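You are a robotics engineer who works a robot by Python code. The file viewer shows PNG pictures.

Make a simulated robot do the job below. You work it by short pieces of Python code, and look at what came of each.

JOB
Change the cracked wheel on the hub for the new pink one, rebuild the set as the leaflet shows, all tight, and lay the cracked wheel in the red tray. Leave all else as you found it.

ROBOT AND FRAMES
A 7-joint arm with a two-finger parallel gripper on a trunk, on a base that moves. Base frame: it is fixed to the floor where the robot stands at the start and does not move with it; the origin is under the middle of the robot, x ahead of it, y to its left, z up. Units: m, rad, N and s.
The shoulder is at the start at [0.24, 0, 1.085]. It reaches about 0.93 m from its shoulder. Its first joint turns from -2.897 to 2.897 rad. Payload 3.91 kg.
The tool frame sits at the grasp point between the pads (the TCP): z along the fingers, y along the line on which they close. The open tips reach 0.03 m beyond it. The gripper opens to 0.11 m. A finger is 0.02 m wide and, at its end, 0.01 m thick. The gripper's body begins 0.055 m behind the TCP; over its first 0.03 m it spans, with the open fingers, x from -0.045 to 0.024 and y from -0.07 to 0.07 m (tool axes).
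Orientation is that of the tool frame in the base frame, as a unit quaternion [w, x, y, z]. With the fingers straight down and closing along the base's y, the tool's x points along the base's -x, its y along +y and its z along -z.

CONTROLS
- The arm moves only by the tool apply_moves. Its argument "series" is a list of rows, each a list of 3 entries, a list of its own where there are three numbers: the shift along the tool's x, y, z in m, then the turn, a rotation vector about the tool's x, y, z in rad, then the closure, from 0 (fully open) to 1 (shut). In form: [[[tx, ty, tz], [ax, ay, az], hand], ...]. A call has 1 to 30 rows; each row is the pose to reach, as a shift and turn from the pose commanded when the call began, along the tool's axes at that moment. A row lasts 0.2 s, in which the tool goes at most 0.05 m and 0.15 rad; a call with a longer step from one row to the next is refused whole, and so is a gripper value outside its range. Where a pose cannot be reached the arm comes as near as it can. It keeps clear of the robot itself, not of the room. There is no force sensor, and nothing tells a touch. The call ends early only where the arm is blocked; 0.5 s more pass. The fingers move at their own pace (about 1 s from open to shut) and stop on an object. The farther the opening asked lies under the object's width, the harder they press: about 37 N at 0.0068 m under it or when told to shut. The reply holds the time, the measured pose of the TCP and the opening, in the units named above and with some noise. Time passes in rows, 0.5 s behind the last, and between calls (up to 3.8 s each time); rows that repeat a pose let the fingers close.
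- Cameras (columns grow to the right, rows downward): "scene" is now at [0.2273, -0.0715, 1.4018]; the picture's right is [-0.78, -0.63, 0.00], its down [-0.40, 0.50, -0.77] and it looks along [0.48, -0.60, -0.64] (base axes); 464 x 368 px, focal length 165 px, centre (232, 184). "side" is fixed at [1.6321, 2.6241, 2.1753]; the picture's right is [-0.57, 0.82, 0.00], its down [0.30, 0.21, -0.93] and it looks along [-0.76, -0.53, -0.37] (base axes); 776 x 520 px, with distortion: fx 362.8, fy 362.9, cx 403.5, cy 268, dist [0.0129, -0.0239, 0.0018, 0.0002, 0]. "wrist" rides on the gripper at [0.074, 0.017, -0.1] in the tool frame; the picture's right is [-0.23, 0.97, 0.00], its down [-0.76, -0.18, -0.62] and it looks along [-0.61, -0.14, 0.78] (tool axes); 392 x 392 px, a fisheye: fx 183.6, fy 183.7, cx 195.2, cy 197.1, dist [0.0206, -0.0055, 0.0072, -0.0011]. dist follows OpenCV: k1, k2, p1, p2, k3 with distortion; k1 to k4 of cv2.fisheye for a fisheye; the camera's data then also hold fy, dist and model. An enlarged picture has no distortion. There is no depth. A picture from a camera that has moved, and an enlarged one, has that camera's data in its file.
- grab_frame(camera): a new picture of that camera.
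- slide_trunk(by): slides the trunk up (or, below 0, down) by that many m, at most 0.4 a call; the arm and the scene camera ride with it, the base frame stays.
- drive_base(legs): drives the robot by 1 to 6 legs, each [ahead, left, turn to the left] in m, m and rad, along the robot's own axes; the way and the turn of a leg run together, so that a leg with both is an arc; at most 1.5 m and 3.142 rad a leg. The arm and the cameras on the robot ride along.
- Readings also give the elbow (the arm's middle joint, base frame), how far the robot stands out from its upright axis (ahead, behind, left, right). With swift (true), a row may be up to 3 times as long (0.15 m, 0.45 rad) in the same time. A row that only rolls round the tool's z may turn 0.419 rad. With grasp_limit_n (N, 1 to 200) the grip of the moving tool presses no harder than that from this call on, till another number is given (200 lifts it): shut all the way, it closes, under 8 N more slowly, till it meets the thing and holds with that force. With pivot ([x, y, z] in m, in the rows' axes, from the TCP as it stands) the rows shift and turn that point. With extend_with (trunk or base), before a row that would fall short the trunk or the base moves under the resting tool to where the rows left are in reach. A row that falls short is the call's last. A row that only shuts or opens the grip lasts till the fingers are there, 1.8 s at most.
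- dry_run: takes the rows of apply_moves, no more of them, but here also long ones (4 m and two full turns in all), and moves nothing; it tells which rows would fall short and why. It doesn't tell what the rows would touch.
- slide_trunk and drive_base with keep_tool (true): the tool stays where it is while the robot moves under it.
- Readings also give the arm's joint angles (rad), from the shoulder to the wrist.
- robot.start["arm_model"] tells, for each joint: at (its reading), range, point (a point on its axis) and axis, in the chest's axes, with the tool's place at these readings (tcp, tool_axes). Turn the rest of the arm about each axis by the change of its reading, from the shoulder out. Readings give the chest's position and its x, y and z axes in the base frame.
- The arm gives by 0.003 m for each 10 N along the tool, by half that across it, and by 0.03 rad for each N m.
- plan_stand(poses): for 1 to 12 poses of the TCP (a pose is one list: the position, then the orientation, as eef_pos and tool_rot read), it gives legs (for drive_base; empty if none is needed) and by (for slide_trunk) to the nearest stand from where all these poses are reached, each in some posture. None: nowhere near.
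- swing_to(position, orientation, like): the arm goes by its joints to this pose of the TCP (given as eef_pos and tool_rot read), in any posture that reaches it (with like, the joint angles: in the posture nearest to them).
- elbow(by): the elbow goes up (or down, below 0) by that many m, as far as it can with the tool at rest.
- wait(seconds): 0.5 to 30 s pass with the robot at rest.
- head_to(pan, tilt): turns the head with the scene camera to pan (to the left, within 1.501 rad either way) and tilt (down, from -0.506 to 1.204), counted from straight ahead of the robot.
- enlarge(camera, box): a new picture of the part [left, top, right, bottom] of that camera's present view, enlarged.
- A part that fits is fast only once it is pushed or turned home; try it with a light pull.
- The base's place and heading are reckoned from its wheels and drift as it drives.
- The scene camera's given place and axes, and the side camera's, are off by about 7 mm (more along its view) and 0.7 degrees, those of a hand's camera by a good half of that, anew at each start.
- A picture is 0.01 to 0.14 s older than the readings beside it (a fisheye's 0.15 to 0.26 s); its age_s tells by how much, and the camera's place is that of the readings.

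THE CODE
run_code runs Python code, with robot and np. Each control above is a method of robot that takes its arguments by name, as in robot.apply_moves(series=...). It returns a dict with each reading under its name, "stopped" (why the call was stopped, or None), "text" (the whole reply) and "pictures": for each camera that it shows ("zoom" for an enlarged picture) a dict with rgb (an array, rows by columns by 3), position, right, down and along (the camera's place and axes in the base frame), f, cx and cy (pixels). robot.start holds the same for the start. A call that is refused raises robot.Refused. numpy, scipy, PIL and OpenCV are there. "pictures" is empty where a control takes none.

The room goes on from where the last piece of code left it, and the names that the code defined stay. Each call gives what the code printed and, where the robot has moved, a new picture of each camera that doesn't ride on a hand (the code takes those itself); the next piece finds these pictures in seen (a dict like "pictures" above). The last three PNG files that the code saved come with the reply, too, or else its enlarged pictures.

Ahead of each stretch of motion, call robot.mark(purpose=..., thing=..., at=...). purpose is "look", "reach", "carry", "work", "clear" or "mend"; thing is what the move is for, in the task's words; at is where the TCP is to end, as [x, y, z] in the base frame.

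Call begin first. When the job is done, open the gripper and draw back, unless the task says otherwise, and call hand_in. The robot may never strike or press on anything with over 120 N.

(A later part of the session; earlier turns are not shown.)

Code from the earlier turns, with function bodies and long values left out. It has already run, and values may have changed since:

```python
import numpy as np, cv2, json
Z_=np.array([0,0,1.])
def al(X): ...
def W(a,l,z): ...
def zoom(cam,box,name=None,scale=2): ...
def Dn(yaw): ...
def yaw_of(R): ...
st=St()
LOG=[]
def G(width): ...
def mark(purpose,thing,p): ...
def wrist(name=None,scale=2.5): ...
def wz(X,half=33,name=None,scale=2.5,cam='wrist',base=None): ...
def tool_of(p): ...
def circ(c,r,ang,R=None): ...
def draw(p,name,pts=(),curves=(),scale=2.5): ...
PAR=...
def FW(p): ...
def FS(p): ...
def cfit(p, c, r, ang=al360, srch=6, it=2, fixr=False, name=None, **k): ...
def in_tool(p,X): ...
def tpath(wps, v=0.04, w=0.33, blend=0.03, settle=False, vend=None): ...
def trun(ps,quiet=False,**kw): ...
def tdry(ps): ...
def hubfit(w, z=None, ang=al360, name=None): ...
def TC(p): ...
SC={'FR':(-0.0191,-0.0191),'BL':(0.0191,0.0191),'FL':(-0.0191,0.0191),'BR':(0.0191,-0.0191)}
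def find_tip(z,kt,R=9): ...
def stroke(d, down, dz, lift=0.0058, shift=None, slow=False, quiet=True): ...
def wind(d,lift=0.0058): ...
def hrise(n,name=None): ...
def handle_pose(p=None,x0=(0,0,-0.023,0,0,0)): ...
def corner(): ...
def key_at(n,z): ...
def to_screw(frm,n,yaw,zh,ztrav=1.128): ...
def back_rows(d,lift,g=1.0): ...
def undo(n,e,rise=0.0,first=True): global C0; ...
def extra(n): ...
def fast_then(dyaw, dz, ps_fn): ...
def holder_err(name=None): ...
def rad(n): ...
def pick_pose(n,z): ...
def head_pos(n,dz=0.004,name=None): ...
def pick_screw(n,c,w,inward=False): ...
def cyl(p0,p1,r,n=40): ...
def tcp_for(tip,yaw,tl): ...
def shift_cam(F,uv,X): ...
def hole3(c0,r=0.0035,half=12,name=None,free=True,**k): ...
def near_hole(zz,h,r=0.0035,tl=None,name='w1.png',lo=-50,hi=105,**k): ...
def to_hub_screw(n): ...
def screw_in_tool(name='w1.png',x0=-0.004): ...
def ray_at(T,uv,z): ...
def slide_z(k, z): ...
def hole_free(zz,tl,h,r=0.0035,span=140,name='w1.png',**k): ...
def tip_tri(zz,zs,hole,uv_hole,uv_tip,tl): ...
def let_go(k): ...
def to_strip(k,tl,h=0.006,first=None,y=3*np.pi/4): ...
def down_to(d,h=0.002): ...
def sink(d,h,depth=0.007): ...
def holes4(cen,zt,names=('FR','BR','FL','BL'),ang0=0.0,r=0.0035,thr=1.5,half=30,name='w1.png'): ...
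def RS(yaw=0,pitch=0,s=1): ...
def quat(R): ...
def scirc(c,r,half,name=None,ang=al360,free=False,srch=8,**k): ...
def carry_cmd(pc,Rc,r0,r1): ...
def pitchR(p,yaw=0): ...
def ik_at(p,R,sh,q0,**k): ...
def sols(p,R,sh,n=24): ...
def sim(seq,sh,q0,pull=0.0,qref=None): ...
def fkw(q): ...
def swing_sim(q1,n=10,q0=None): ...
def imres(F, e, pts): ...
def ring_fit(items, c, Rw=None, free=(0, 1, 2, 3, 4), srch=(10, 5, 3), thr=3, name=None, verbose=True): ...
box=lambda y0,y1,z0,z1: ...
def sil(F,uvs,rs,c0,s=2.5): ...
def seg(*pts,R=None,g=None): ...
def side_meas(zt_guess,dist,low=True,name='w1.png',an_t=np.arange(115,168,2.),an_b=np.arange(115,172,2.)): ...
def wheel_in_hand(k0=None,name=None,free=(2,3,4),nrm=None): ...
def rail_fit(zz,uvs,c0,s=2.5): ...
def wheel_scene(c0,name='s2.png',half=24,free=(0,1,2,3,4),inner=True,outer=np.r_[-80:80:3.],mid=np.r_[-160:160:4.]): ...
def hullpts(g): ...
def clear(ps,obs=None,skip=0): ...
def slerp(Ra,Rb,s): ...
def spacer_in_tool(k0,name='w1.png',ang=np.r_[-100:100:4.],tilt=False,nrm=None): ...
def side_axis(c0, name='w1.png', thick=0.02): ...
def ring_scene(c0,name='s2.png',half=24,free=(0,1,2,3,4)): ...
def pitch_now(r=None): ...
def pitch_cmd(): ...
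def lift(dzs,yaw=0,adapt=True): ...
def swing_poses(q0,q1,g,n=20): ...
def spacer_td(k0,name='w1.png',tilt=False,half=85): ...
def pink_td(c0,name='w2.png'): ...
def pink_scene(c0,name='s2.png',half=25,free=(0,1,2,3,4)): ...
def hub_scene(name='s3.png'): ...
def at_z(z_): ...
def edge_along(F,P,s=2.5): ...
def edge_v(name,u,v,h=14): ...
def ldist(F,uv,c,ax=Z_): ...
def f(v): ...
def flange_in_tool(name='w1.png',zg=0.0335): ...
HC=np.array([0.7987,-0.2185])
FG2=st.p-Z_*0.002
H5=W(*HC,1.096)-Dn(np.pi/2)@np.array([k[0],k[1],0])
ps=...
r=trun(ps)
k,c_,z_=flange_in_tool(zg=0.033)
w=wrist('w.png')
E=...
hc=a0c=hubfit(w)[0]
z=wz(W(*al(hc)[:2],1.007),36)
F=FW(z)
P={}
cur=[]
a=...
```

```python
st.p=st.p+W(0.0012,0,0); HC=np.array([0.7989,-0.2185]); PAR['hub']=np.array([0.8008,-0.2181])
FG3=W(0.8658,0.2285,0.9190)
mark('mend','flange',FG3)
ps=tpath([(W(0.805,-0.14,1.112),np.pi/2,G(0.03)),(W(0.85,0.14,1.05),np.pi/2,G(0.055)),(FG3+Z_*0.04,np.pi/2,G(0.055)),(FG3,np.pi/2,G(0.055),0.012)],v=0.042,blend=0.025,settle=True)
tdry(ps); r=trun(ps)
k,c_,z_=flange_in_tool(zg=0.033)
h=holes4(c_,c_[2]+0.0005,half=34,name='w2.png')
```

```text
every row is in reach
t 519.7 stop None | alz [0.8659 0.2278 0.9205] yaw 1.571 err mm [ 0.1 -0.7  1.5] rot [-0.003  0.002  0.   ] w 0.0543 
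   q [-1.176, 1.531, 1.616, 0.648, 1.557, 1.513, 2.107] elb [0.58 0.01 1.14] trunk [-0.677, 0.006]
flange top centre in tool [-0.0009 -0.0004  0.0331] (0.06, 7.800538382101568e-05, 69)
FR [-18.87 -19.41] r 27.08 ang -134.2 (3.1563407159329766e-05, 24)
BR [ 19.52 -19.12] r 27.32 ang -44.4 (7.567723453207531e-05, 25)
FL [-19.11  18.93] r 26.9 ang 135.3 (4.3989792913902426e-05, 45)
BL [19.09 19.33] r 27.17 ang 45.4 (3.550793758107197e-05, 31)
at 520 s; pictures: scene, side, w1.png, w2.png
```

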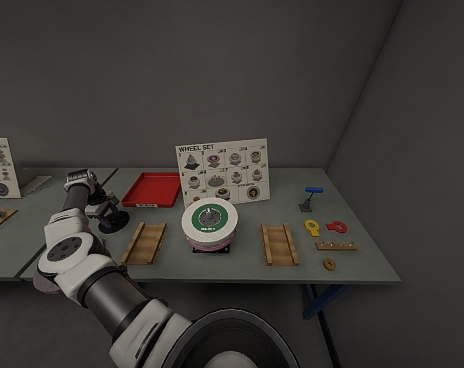

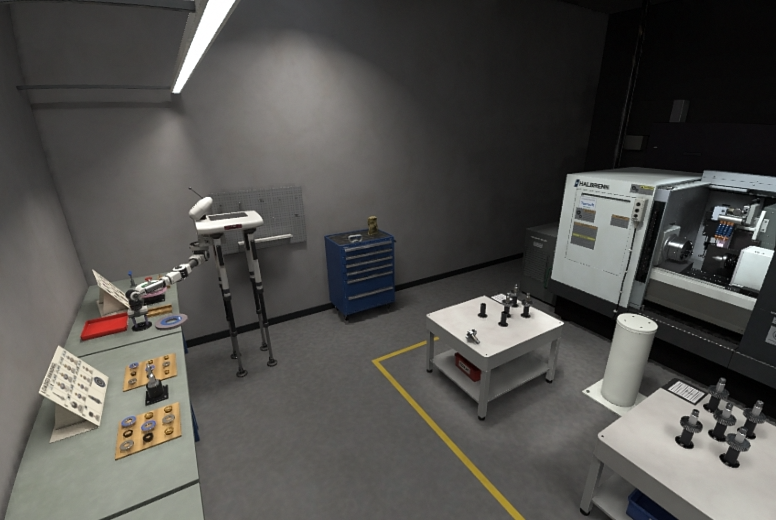

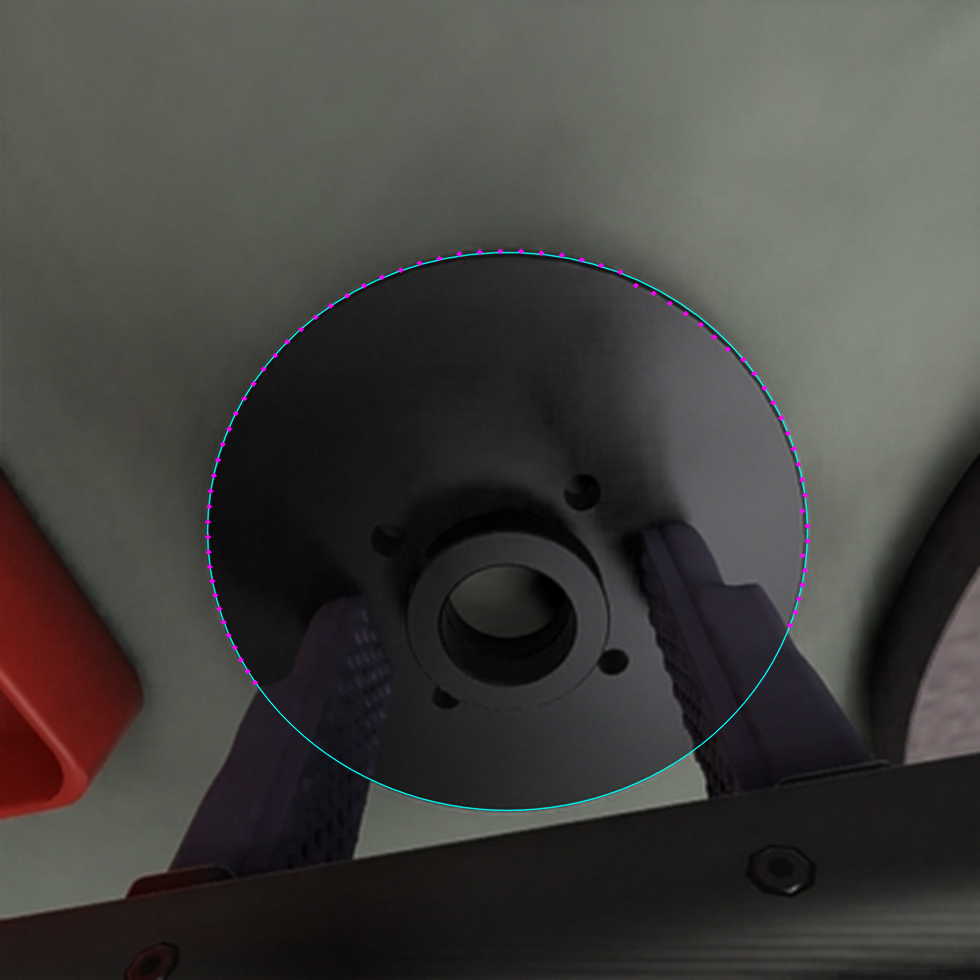

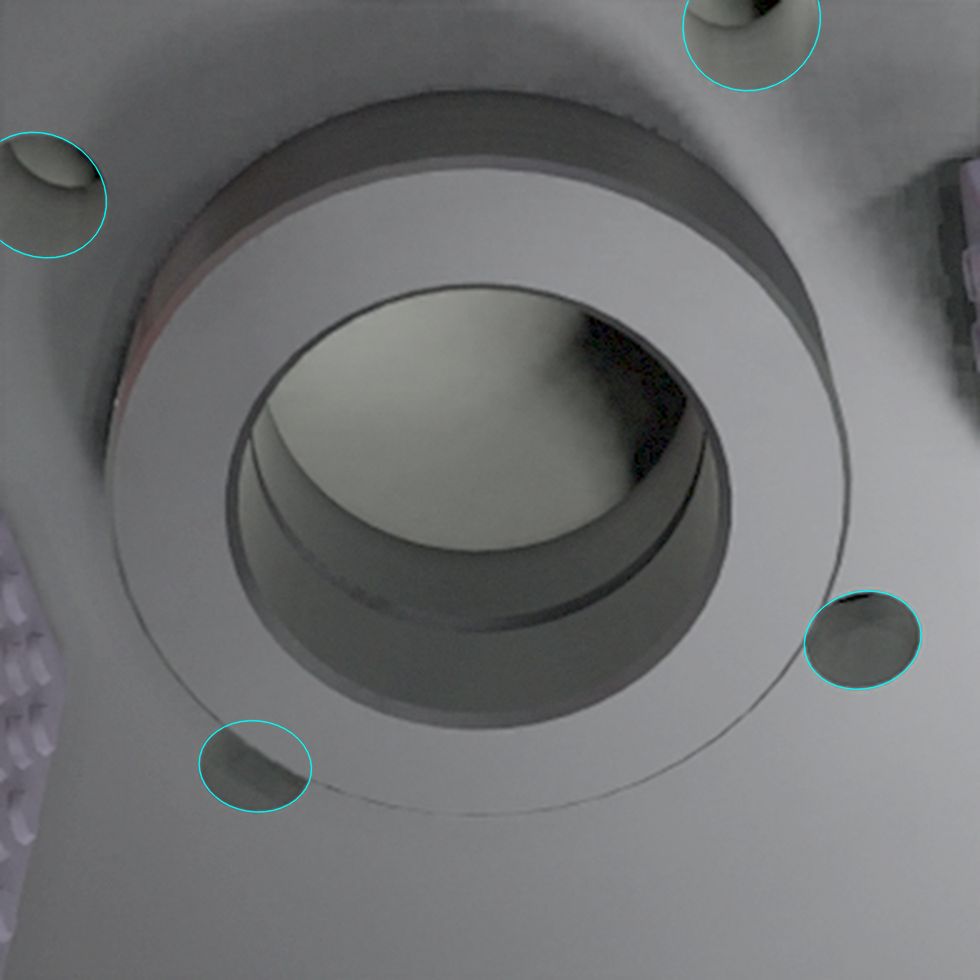

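```python
FG3=st.p+W(0.0003,0.0005,-0.0024)
r=trun([(FG3,np.pi/2,G(0.046))],quiet=True); k,c_,z_=flange_in_tool(zg=0.031)
r=trun([(FG3,np.pi/2,1.0)],grasp_limit_n=200); k,c_,z_=flange_in_tool(zg=0.031)
r=trun([(FG3+Z_*dz,np.pi/2,1.0) for dz in (0.0007,0.002,0.0035,0.005,0.0065,0.008)])
k,c_,z_=flange_in_tool(zg=0.031); print(al(c_))
zf=wz(c_+st.R@np.array([0.005,0.02,-0.003]),20,'w2.png')
```

```text
flange top centre in tool [-0.0004  0.0001  0.0321] (0.06, 6.749752922123944e-05, 70)
t 521.5 stop None | alz [0.8657 0.2272 0.9203] yaw 1.571 err mm [-0.4 -1.8  3.7] rot [-0.001  0.003  0.   ] w 0.0396 
   q [-1.173, 1.531, 1.618, 0.642, 1.559, 1.511, 2.108] elb [0.58 0.01 1.15] trunk [-0.677, 0.006]
flange top centre in tool [-0.0004  0.      0.0321] (0.06, 7.409608927661307e-05, 74)
t 523.2 stop None | alz [0.8654 0.2292 0.9207] yaw 1.568 err mm [-0.7  0.2 -3.9] rot [-0.001  0.003 -0.002] w 0.0396 
   q [-1.169, 1.534, 1.616, 0.635, 1.557, 1.515, 2.112] elb [0.58 0.01 1.15] trunk [-0.677, 0.006]
flange top centre in tool [-0.0004  0.0001  0.0321] (0.06, 7.701590821199839e-05, 74)
[0.8674 0.2289 0.8908]
at 523 s; pictures: scene, side, w1.png, w2.png
```

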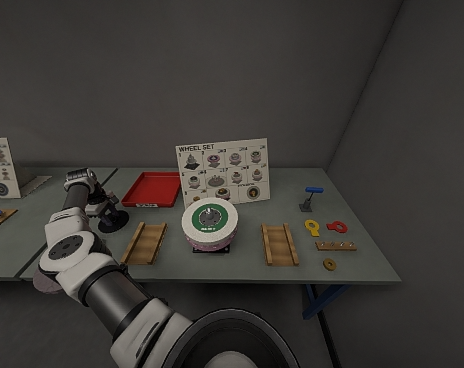

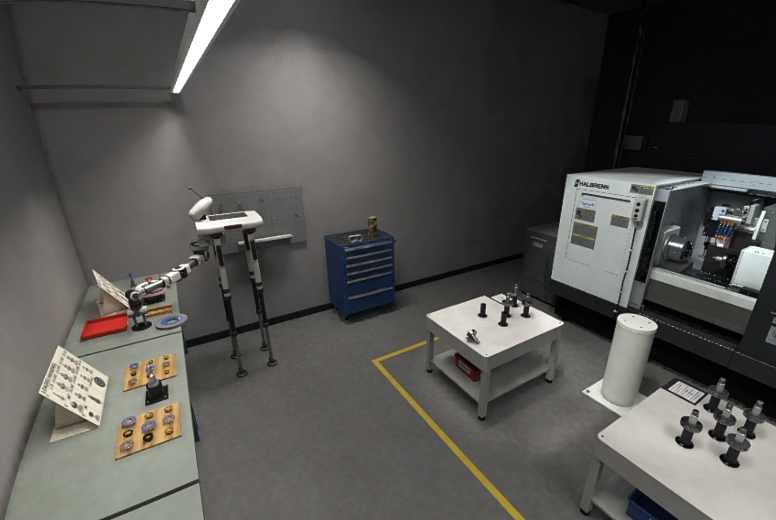

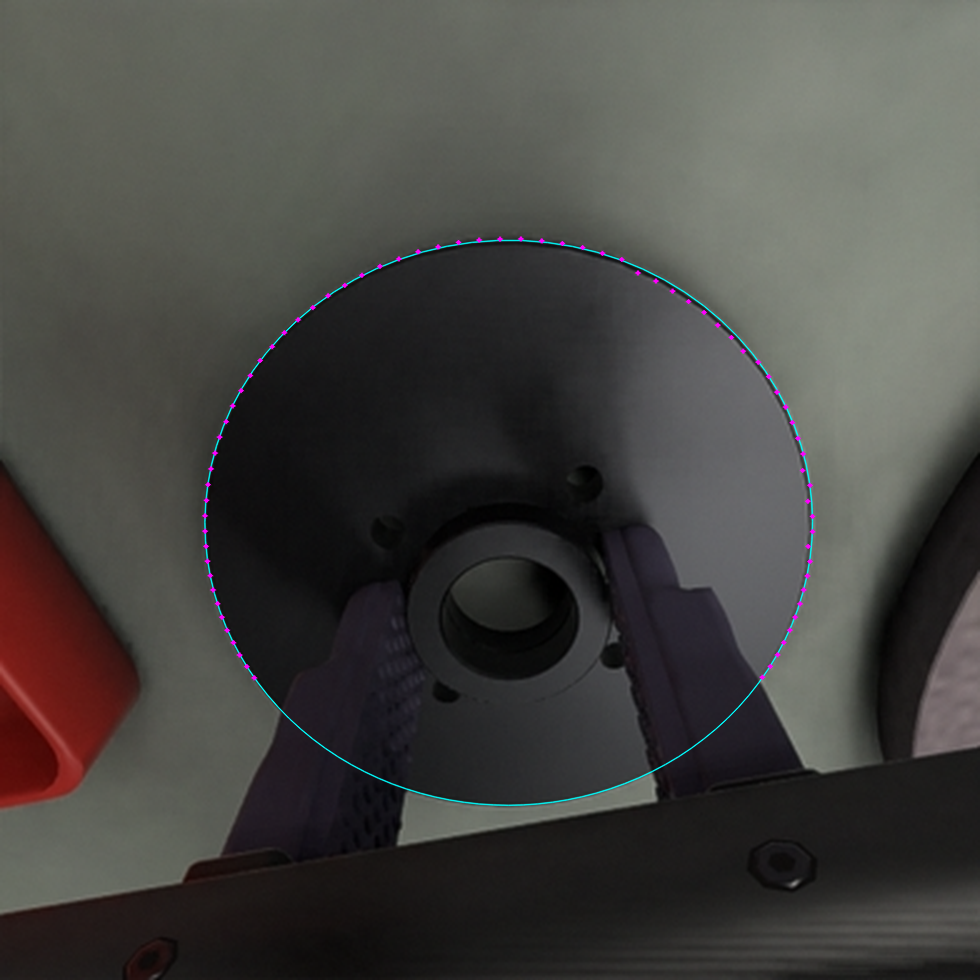

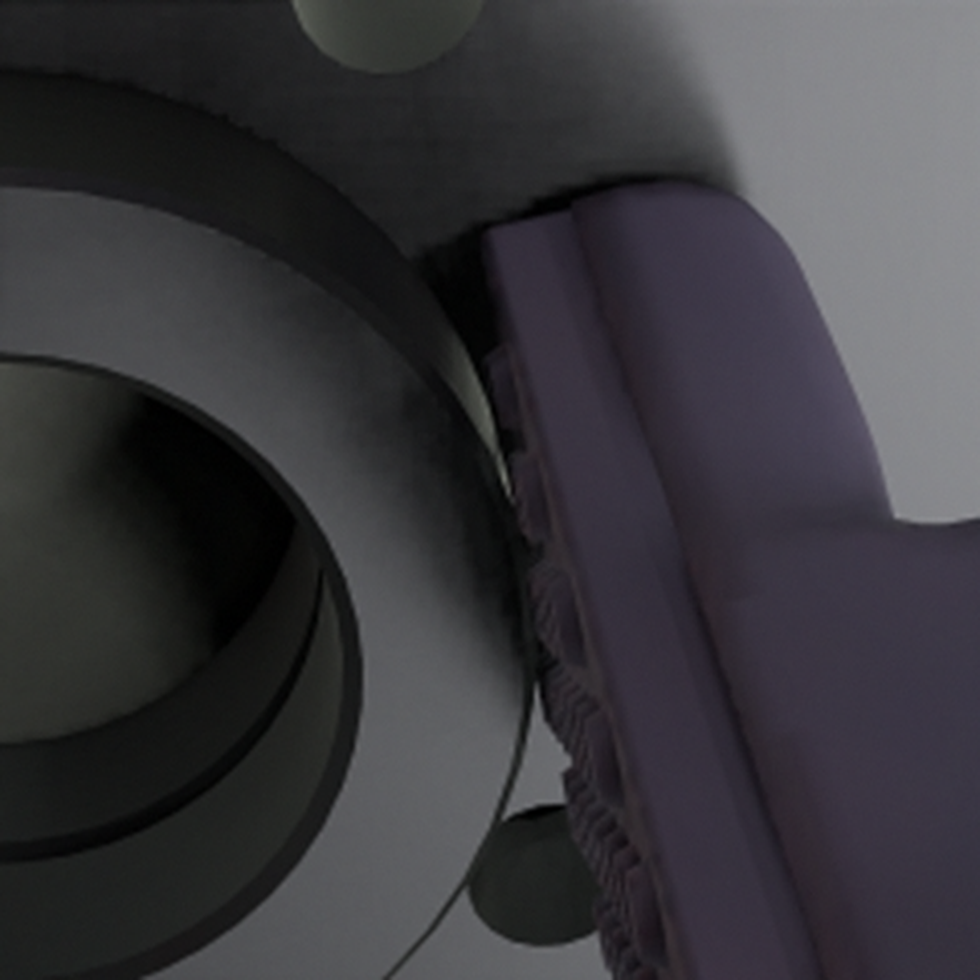

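```python
z=wz(W(0.87,0.226,0.887),20,cam='scene',name='s2.png',scale=2); F=FS(z)
a=cfit(F,W(0.8742,0.2275,0.887),0.06,ang=np.arange(-50,10,3),srch=14,it=3,fixr=True,name='s4.png'); print(al(a[0]),a[1:])
print(st.last['text'])
```

```text
[0.8763 0.2299 0.887 ] (0.06, 6.515252974489266e-05, 20)
time: 523.2
eef_pos: [0.8865, -0.125, 0.9207]
tool_rot: [-0.001, -0.552, 0.834, 0.001]
gripper_width: 0.0396
joint angles: [-1.169, 1.534, 1.616, 0.635, 1.557, 1.515, 2.112]
elbow: [0.5388, -0.2129, 1.1487]
joints allow a turn about the tool's z of: [0.873, -5.061]
trunk travel left (down, up): [-0.677, 0.006]
robot x, y, heading: [0.0347, -0.3446, -0.394]
stands out: [0.761, 0.34, 0.581, 0.34]
chest position: [0.1637, -0.401, 1.1615]
chest axes: [[0.9236, -0.3834, -0.0006], [0.3834, 0.9236, -0.0005], [0.0008, 0.0002, 1.0]]
head pan, tilt: [0.002, 0.7]
at 523 s; pictures: s2.png, s4.png
```

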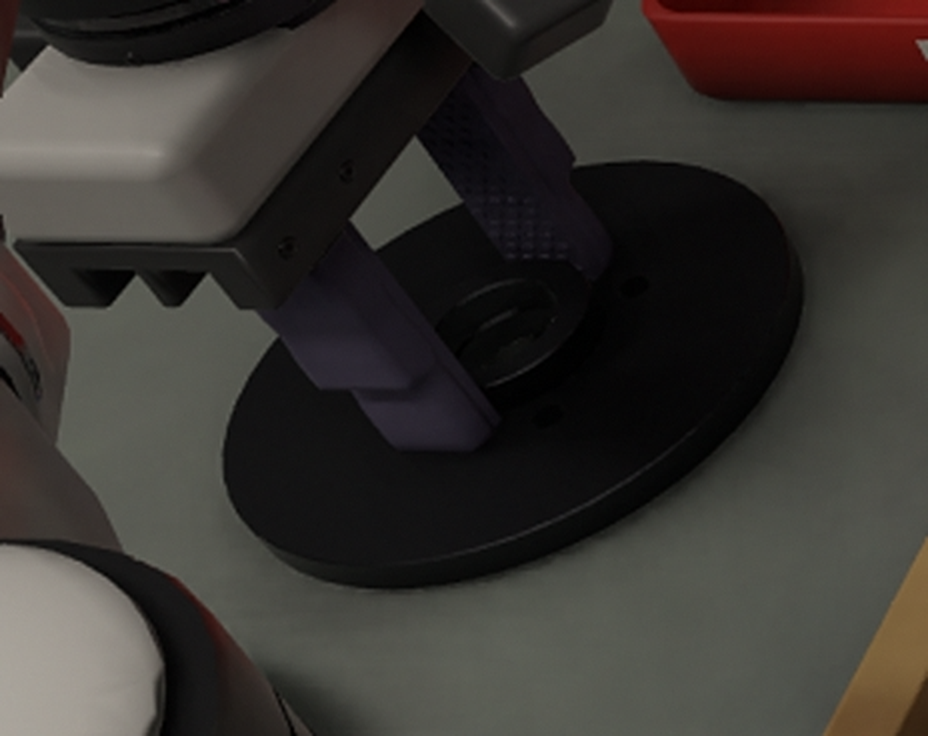

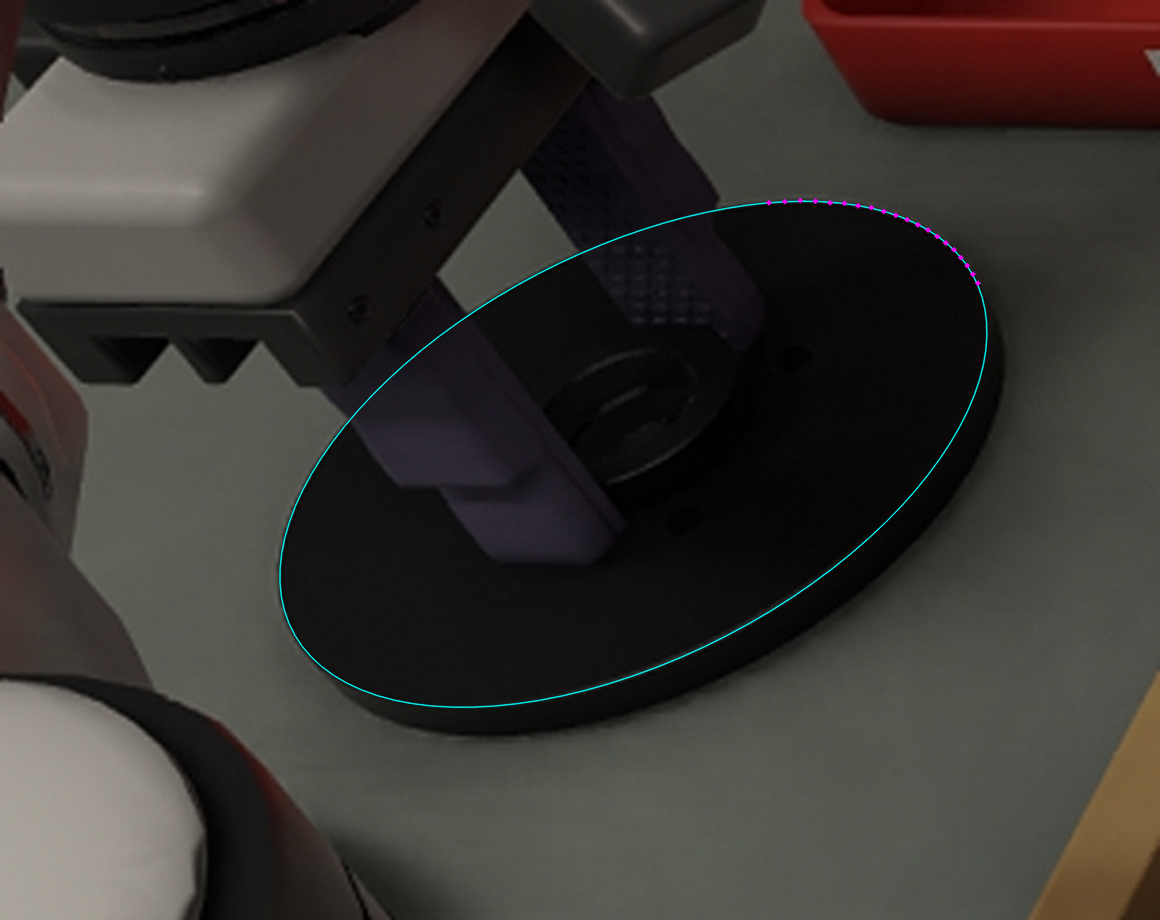

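```python
mark('carry','flange',W(*HC,1.049))
p0=st.p.copy()
r=trun([(p0+Z_*dz,np.pi/2,1.0) for dz in (0.001,0.003,0.006,0.009,0.011,0.012)])
k,c_,z_=flange_in_tool(zg=0.032); print(al(c_))
```

```text
t 525.5 stop None | alz [0.8643 0.2299 0.9363] yaw 1.568 err mm [-1.8  0.9 -0.3] rot [-0.001  0.003 -0.002] w 0.0396 
   q [-1.182, 1.555, 1.611, 0.654, 1.55, 1.534, 2.103] elb [0.57 0.02 1.15] trunk [-0.677, 0.006]
flange top centre in tool [-0.0004  0.0001  0.0322] (0.06, 5.716925415904031e-05, 74)
[0.8668 0.2296 0.9053]
at 526 s; pictures: scene, side, w1.png
```

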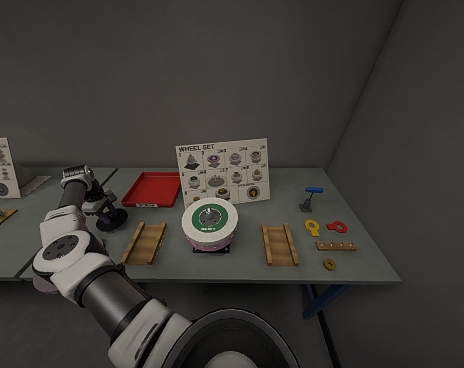

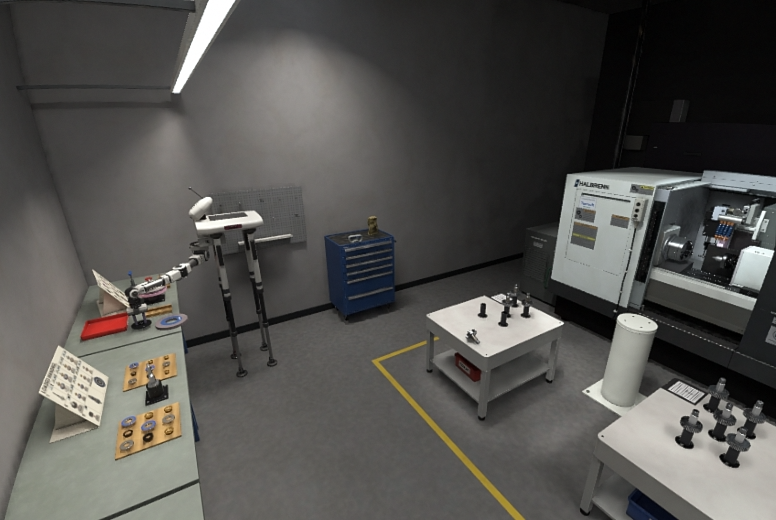

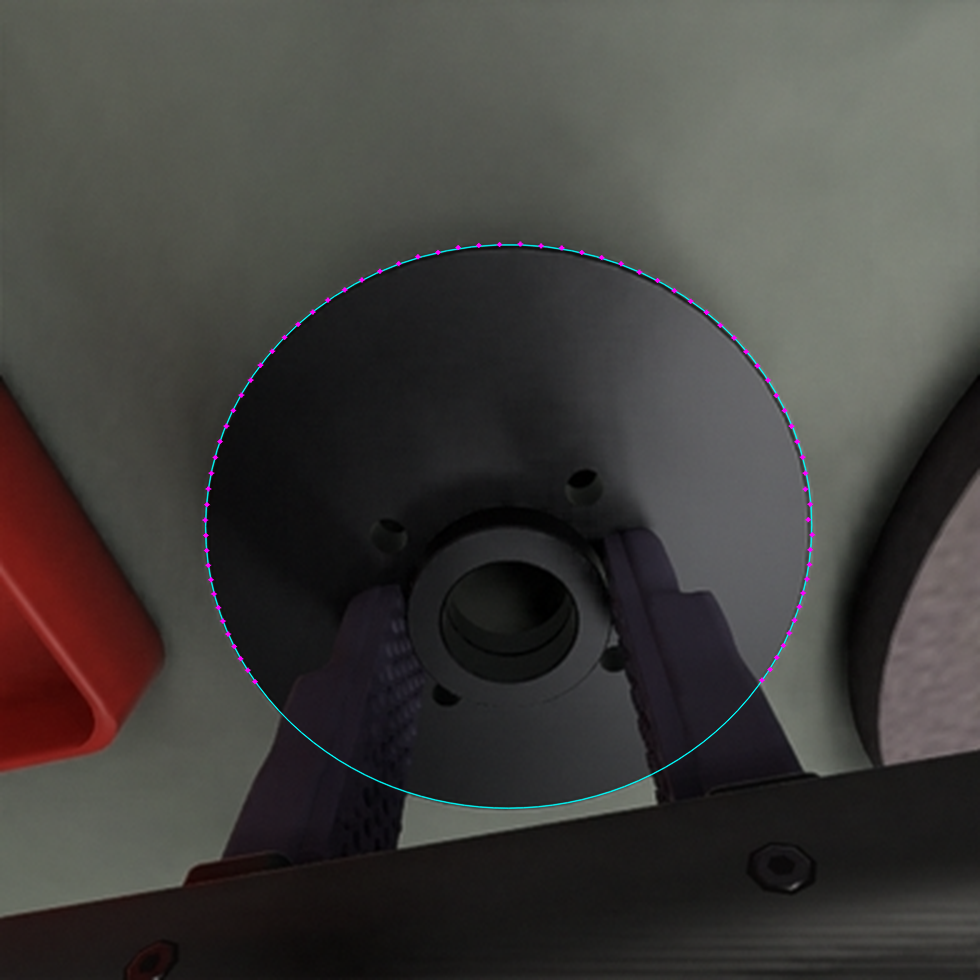

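```python
def smooth(pts,n=29,ramp=0.35,blend=0.035,slow_end=0.0):
    # polyline with rounded corners, speed rising and falling as a half cosine
    P=[st.p]+list(pts); X=[]
    for a,b in zip(P[:-1],P[1:]):
        m=max(int(np.linalg.norm(b-a)/0.001),1); X+=[a+(b-a)*s for s in np.arange(m)/m]
    X.append(P[-1]); X=np.array(X); k=int(blend/0.001); Y=X.copy()
    for i in range(len(X)):
        kk=min(k,i,len(X)-1-i); Y[i]=X[i-kk:i+kk+1].mean(0)
    L=np.r_[0,np.cumsum(np.linalg.norm(np.diff(Y,axis=0),axis=1))]
    u=(np.arange(n)+0.5)/n; r2=ramp+slow_end
    v=np.minimum(np.where(u<ramp,0.5-0.5*np.cos(np.pi*u/ramp),1),np.where(1-u<r2,0.5-0.5*np.cos(np.pi*(1-u)/r2),1))+0.03
    s=np.cumsum(v)/v.sum()*L[-1]
    return [np.array([np.interp(x,L,Y[:,j]) for j in range(3)]) for x in s]
H5=W(*HC,1.097)-Dn(np.pi/2)@np.array([k[0],k[1],0])
pts=smooth([W(0.862,0.215,0.975),W(0.84,0.08,1.075),W(0.812,-0.09,1.128),H5+Z_*0.031,H5],n=30,ramp=0.3,blend=0.022,slow_end=0.15)
print(np.round(np.linalg.norm(np.diff([st.p]+pts,axis=0),axis=1)*1000,1)); print([np.round(al(p-H5)*1000,1) for p in pts[-9:]])
ps=[(p,np.pi/2,1.0) for p in pts]
r=trun(ps)
k,c_,z_=flange_in_tool(zg=0.032)
w=wrist('w.png'); a=hubfit(w,name='w2.png'); print(al(a[0]),a[1:],'hub in tool',in_tool(w,a[0]))
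```

```text
[ 1.   2.7  5.7  9.9 14.6 19.2 23.4 26.5 28.2 28.4 28.4 28.3 28.3 28.4
 28.4 28.4 28.4 28.  26.9 25.1 22.8 20.  17.  13.6 10.6  7.6  5.1  3.1
  1.7  0.9]
[array([ 3.7, 37. , 31. ]), array([ 2. , 20.1, 30.9]), array([ 0.7,  7.3, 26.7]), array([ 0.1,  0.8, 18.4]), array([ 0. ,  0. , 10.8]), array([-0. , -0. ,  5.7]), array([0. , 0. , 2.6]), array([0. , 0. , 0.9]), array([0., 0., 0.])]
t 532.0 stop None | alz [ 0.7993 -0.2194  1.0991] yaw 1.568 err mm [ 0.4 -0.5  2.1] rot [-0.001  0.003 -0.002] w 0.0396 
   q [-1.311, 1.887, 1.353, 2.073, 1.19, 1.602, 0.773] elb [0.52 0.01 1.28] trunk [-0.677, 0.006]
flange top centre in tool [-0.0005 -0.      0.0325] (0.06, 4.65808910741182e-05, 72)
[ 0.7997 -0.2176  1.0098] (0.1, 5.063168117933059e-05, 51) hub in tool [-0.0017 -0.0003  0.091 ]
at 532 s; pictures: scene, side, w1.png, w.png, w2.png
```

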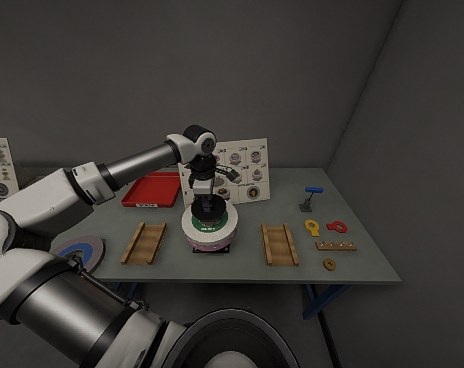

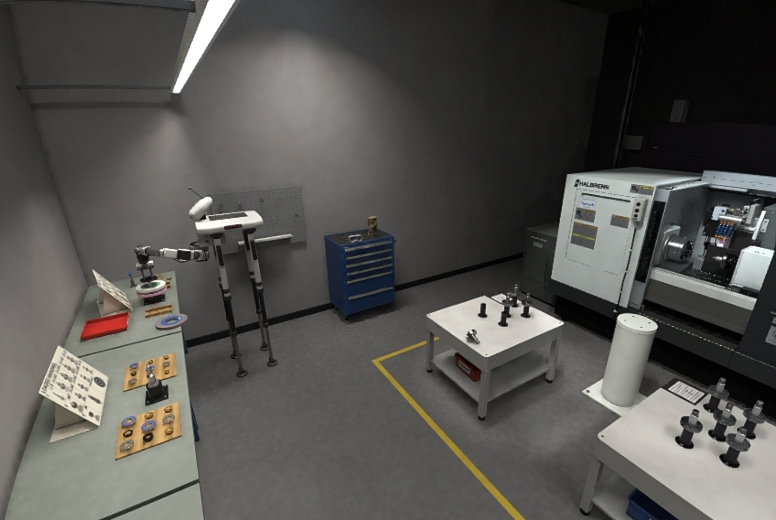

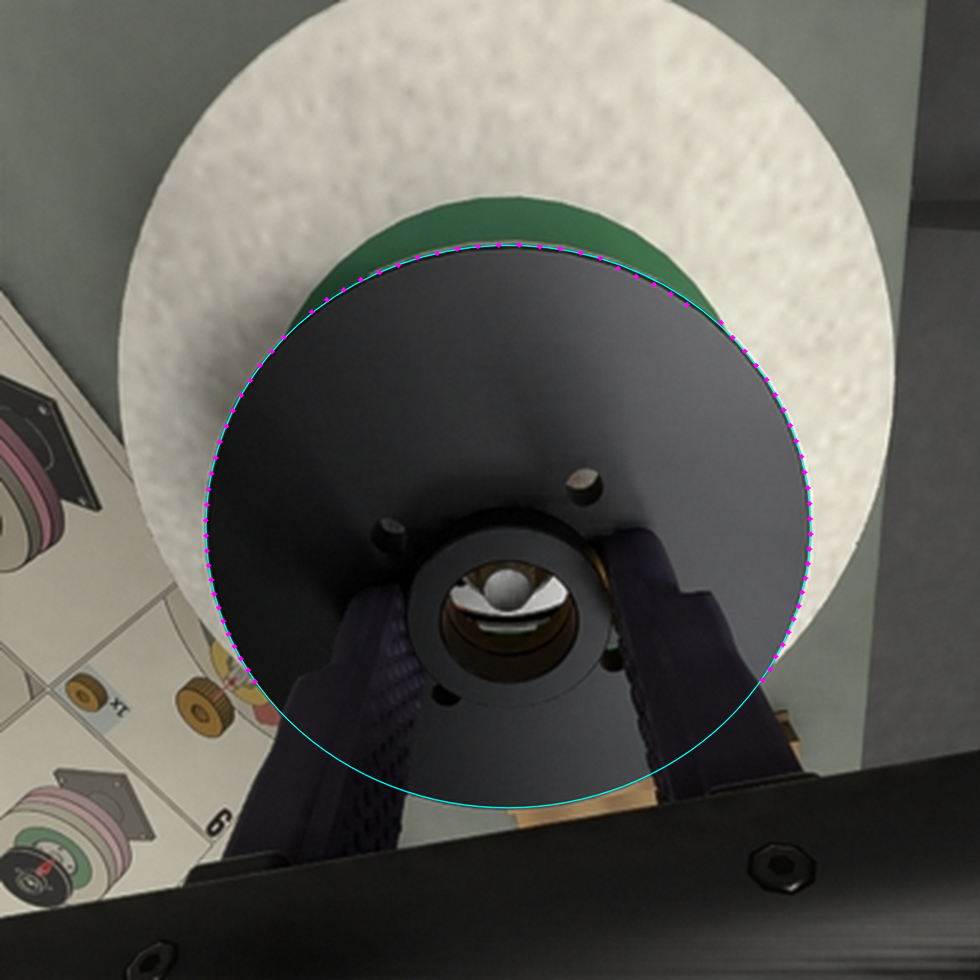

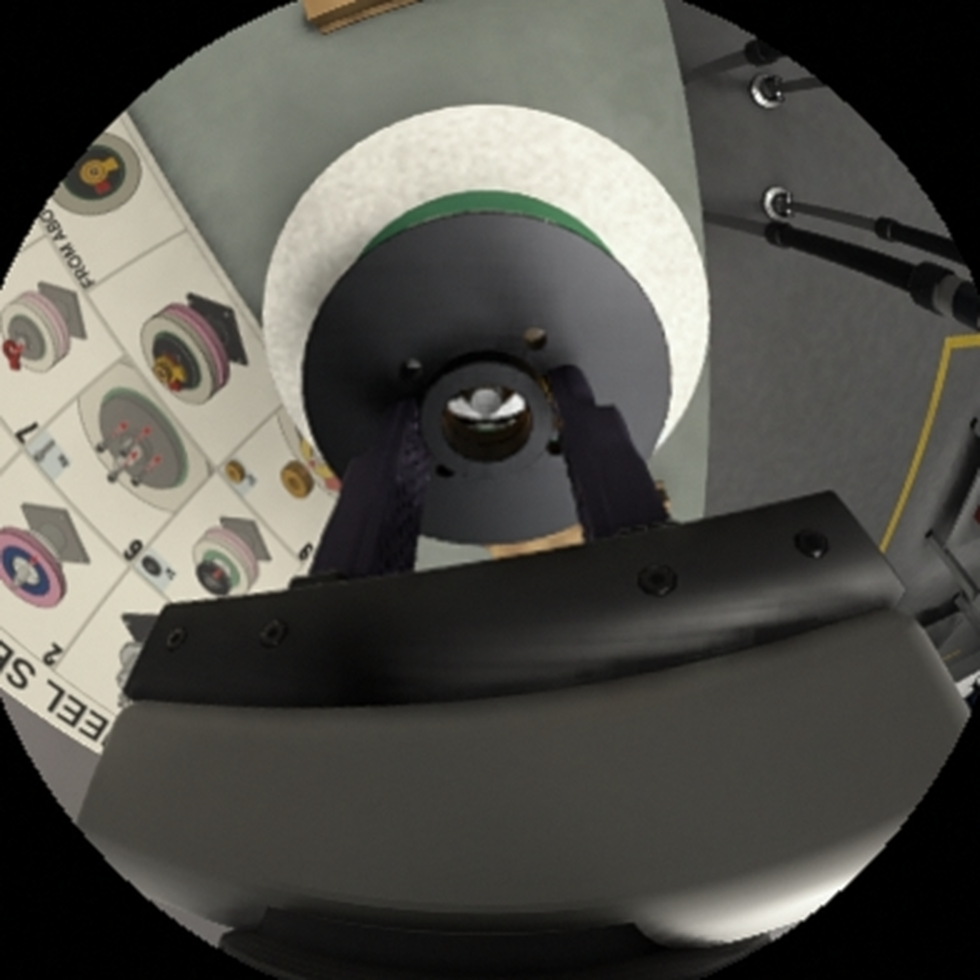

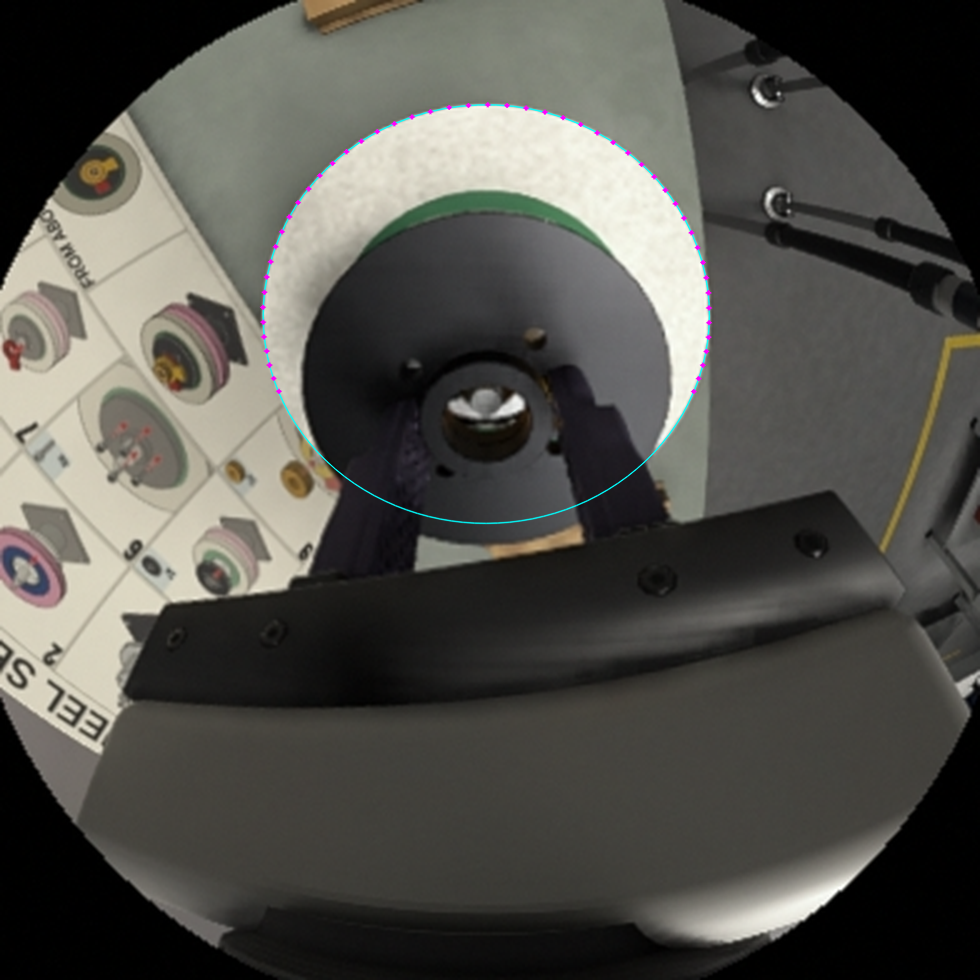

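```python
t,R=tool_of(w); print('flange',al(c_),'hub',al(a[0]))
h=holes4(c_,c_[2]+0.0005,half=40,name='w2.png')
zs=wz(W(*al(a[0])[:2],1.0623),16); F=FW(zs)
b=cfit(F,W(*al(a[0])[:2],a[0][2]+0.0525),0.0047,ang=np.arange(0,360,6),srch=25,it=3,name='w1.png'); print('stud',al(b[0]),b[1:])
zs=wz(c_+Z_*0.0105,24); F=FW(zs)
b2=cfit(F,c_+Z_*0.0105,0.0131,ang=np.arange(0,360,6),srch=10,it=3,name='w3.png'); print('bore',al(b2[0]),b2[1:])
```

```text
flange [ 0.7996 -0.2189  1.0683] hub [ 0.7997 -0.2176  1.0098]
FR [-18.75 -19.31] r 26.91 ang -134.2 (5.857122702525525e-05, 25)
BR [ 19.24 -18.88] r 26.96 ang -44.5 (5.273552720775265e-05, 19)
FL [-19.28  19.  ] r 27.06 ang 135.4 (5.918772107191446e-05, 38)
BL [19.09 19.35] r 27.19 ang 45.4 (3.02231584523591e-05, 29)
stud [ 0.8002 -0.2178  1.0623] (np.float64(0.004980490903997104), 2.5161647629253284e-05, 57)
bore [ 0.7997 -0.219   1.0788] (np.float64(0.013638457807214246), 1.925926615736675e-05, 60)
at 532 s; pictures: w2.png, w1.png, w3.png
```

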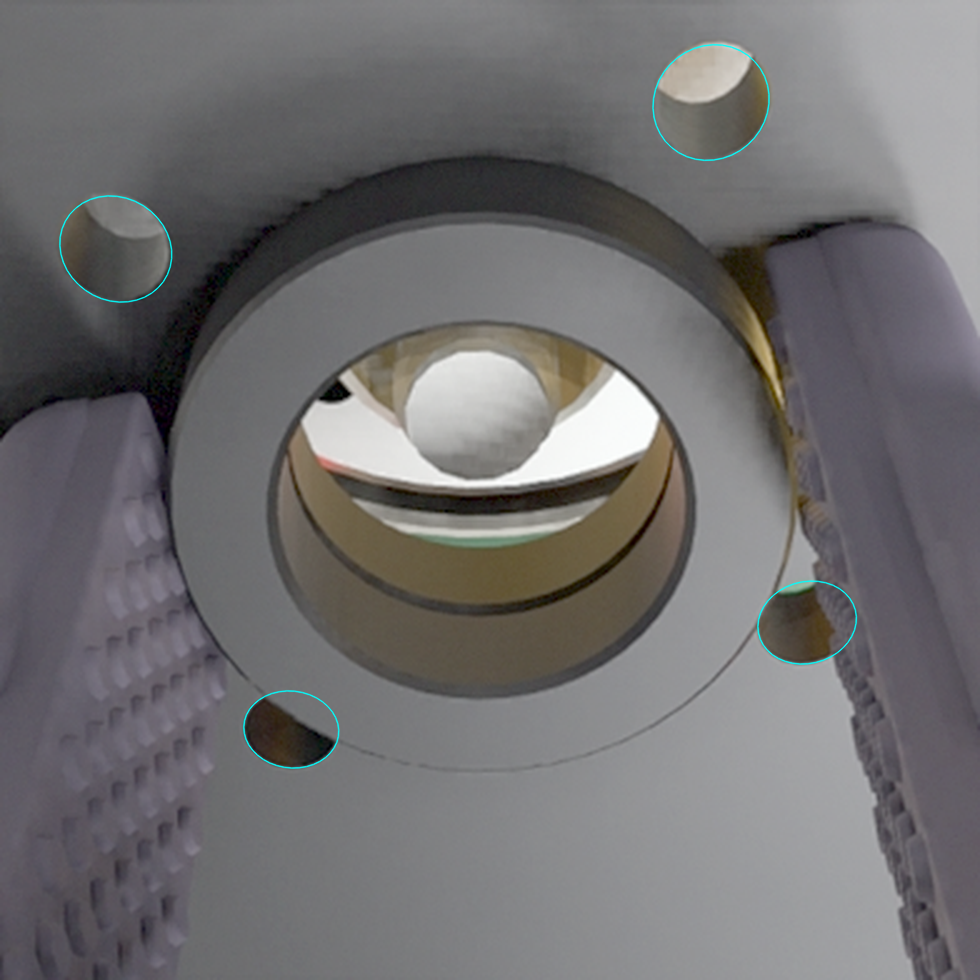

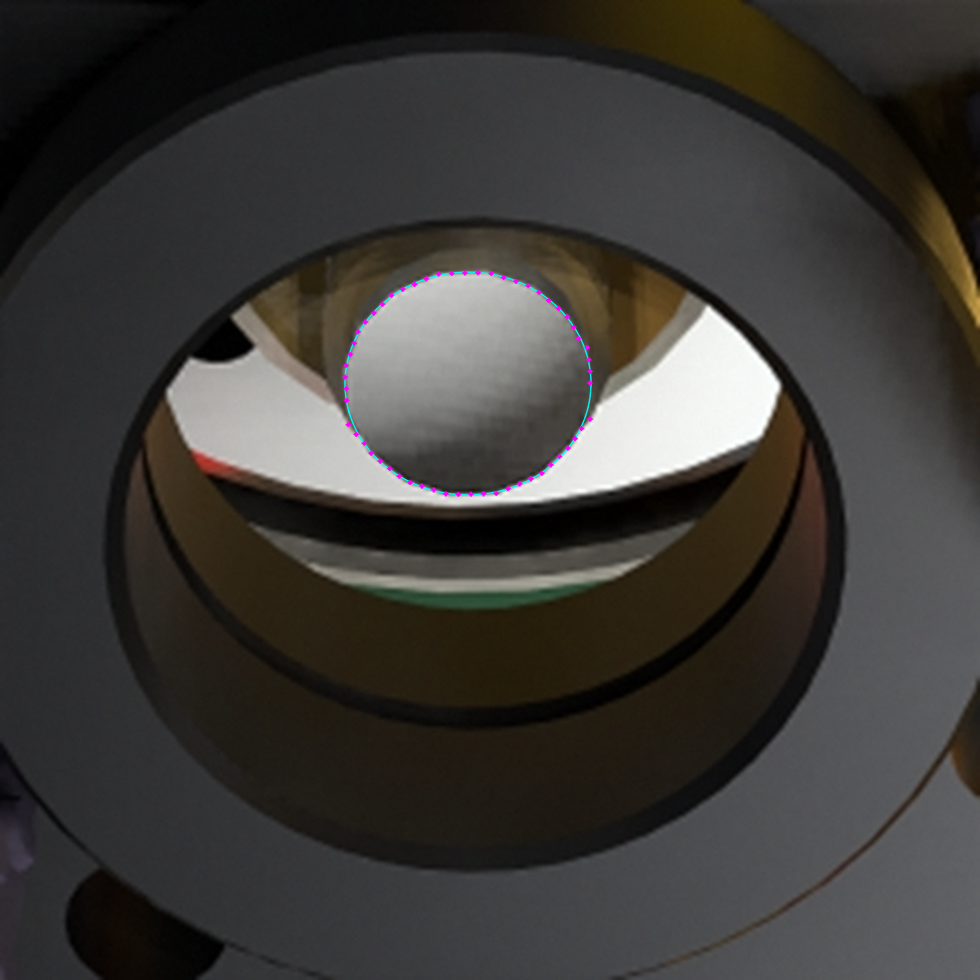

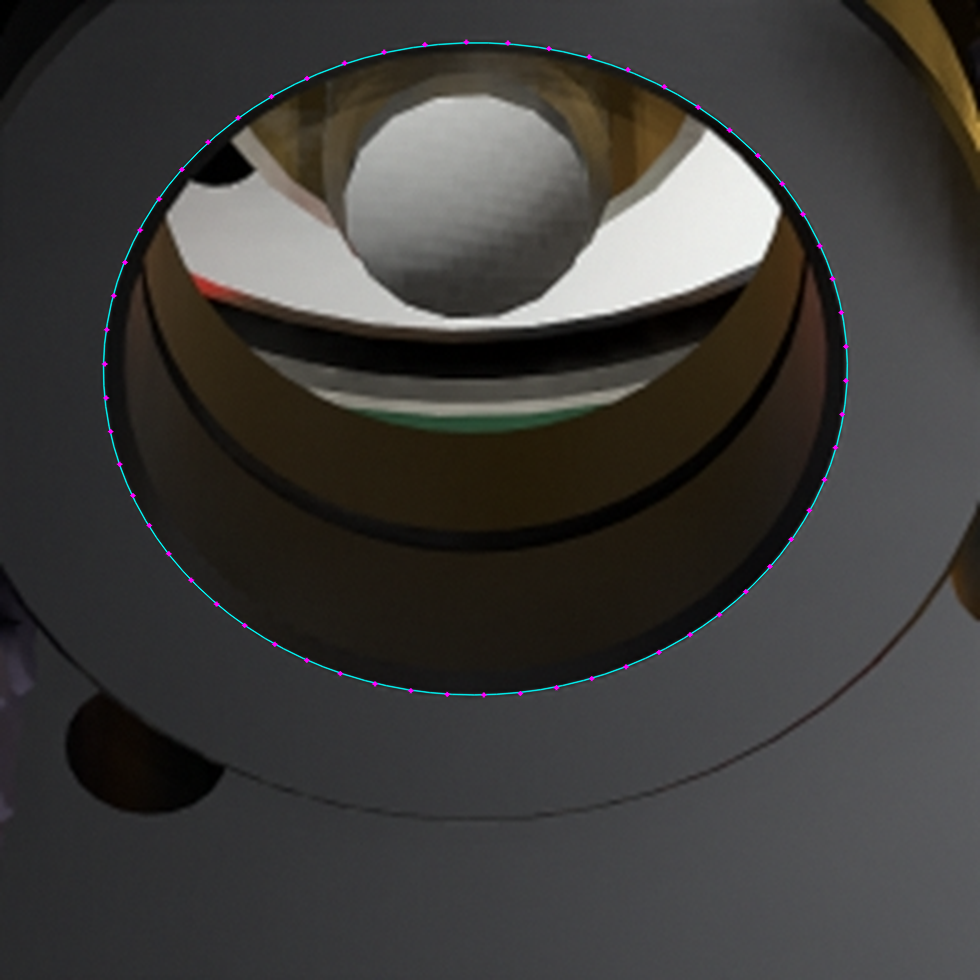

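```python
H6=st.p+W(0.0004,0.00115,0)
mark('work','flange',np.r_[H6[:2],1.0485])
r=trun([(np.r_[H6[:2],z],np.pi/2,1.0) for z in (1.0955,1.092,1.088,1.0845,1.0815,1.079,1.077,1.076)])
k,c_,z_=flange_in_tool(zg=0.032)
w=wrist(); a=hubfit(w); print(al(a[0]),a[1:],'hub in tool',in_tool(w,a[0]))
```

```text
t 533.8 stop None | alz [ 0.7992 -0.2183  1.078 ] yaw 1.568 err mm [-0.2 -0.5  2. ] rot [-0.001  0.003 -0.002] w 0.0396 
   q [-1.311, 1.861, 1.393, 2.094, 1.23, 1.574, 0.768] elb [0.52 0.02 1.27] trunk [-0.677, 0.006]
flange top centre in tool [-0.0005 -0.      0.0324] (0.06, 4.836067572834904e-05, 72)
[ 0.7999 -0.2176  1.0086] (0.1, 4.848625948092322e-05, 51) hub in tool [-0.0005  0.0006  0.0701]
at 534 s; pictures: scene, side, w1.png
```

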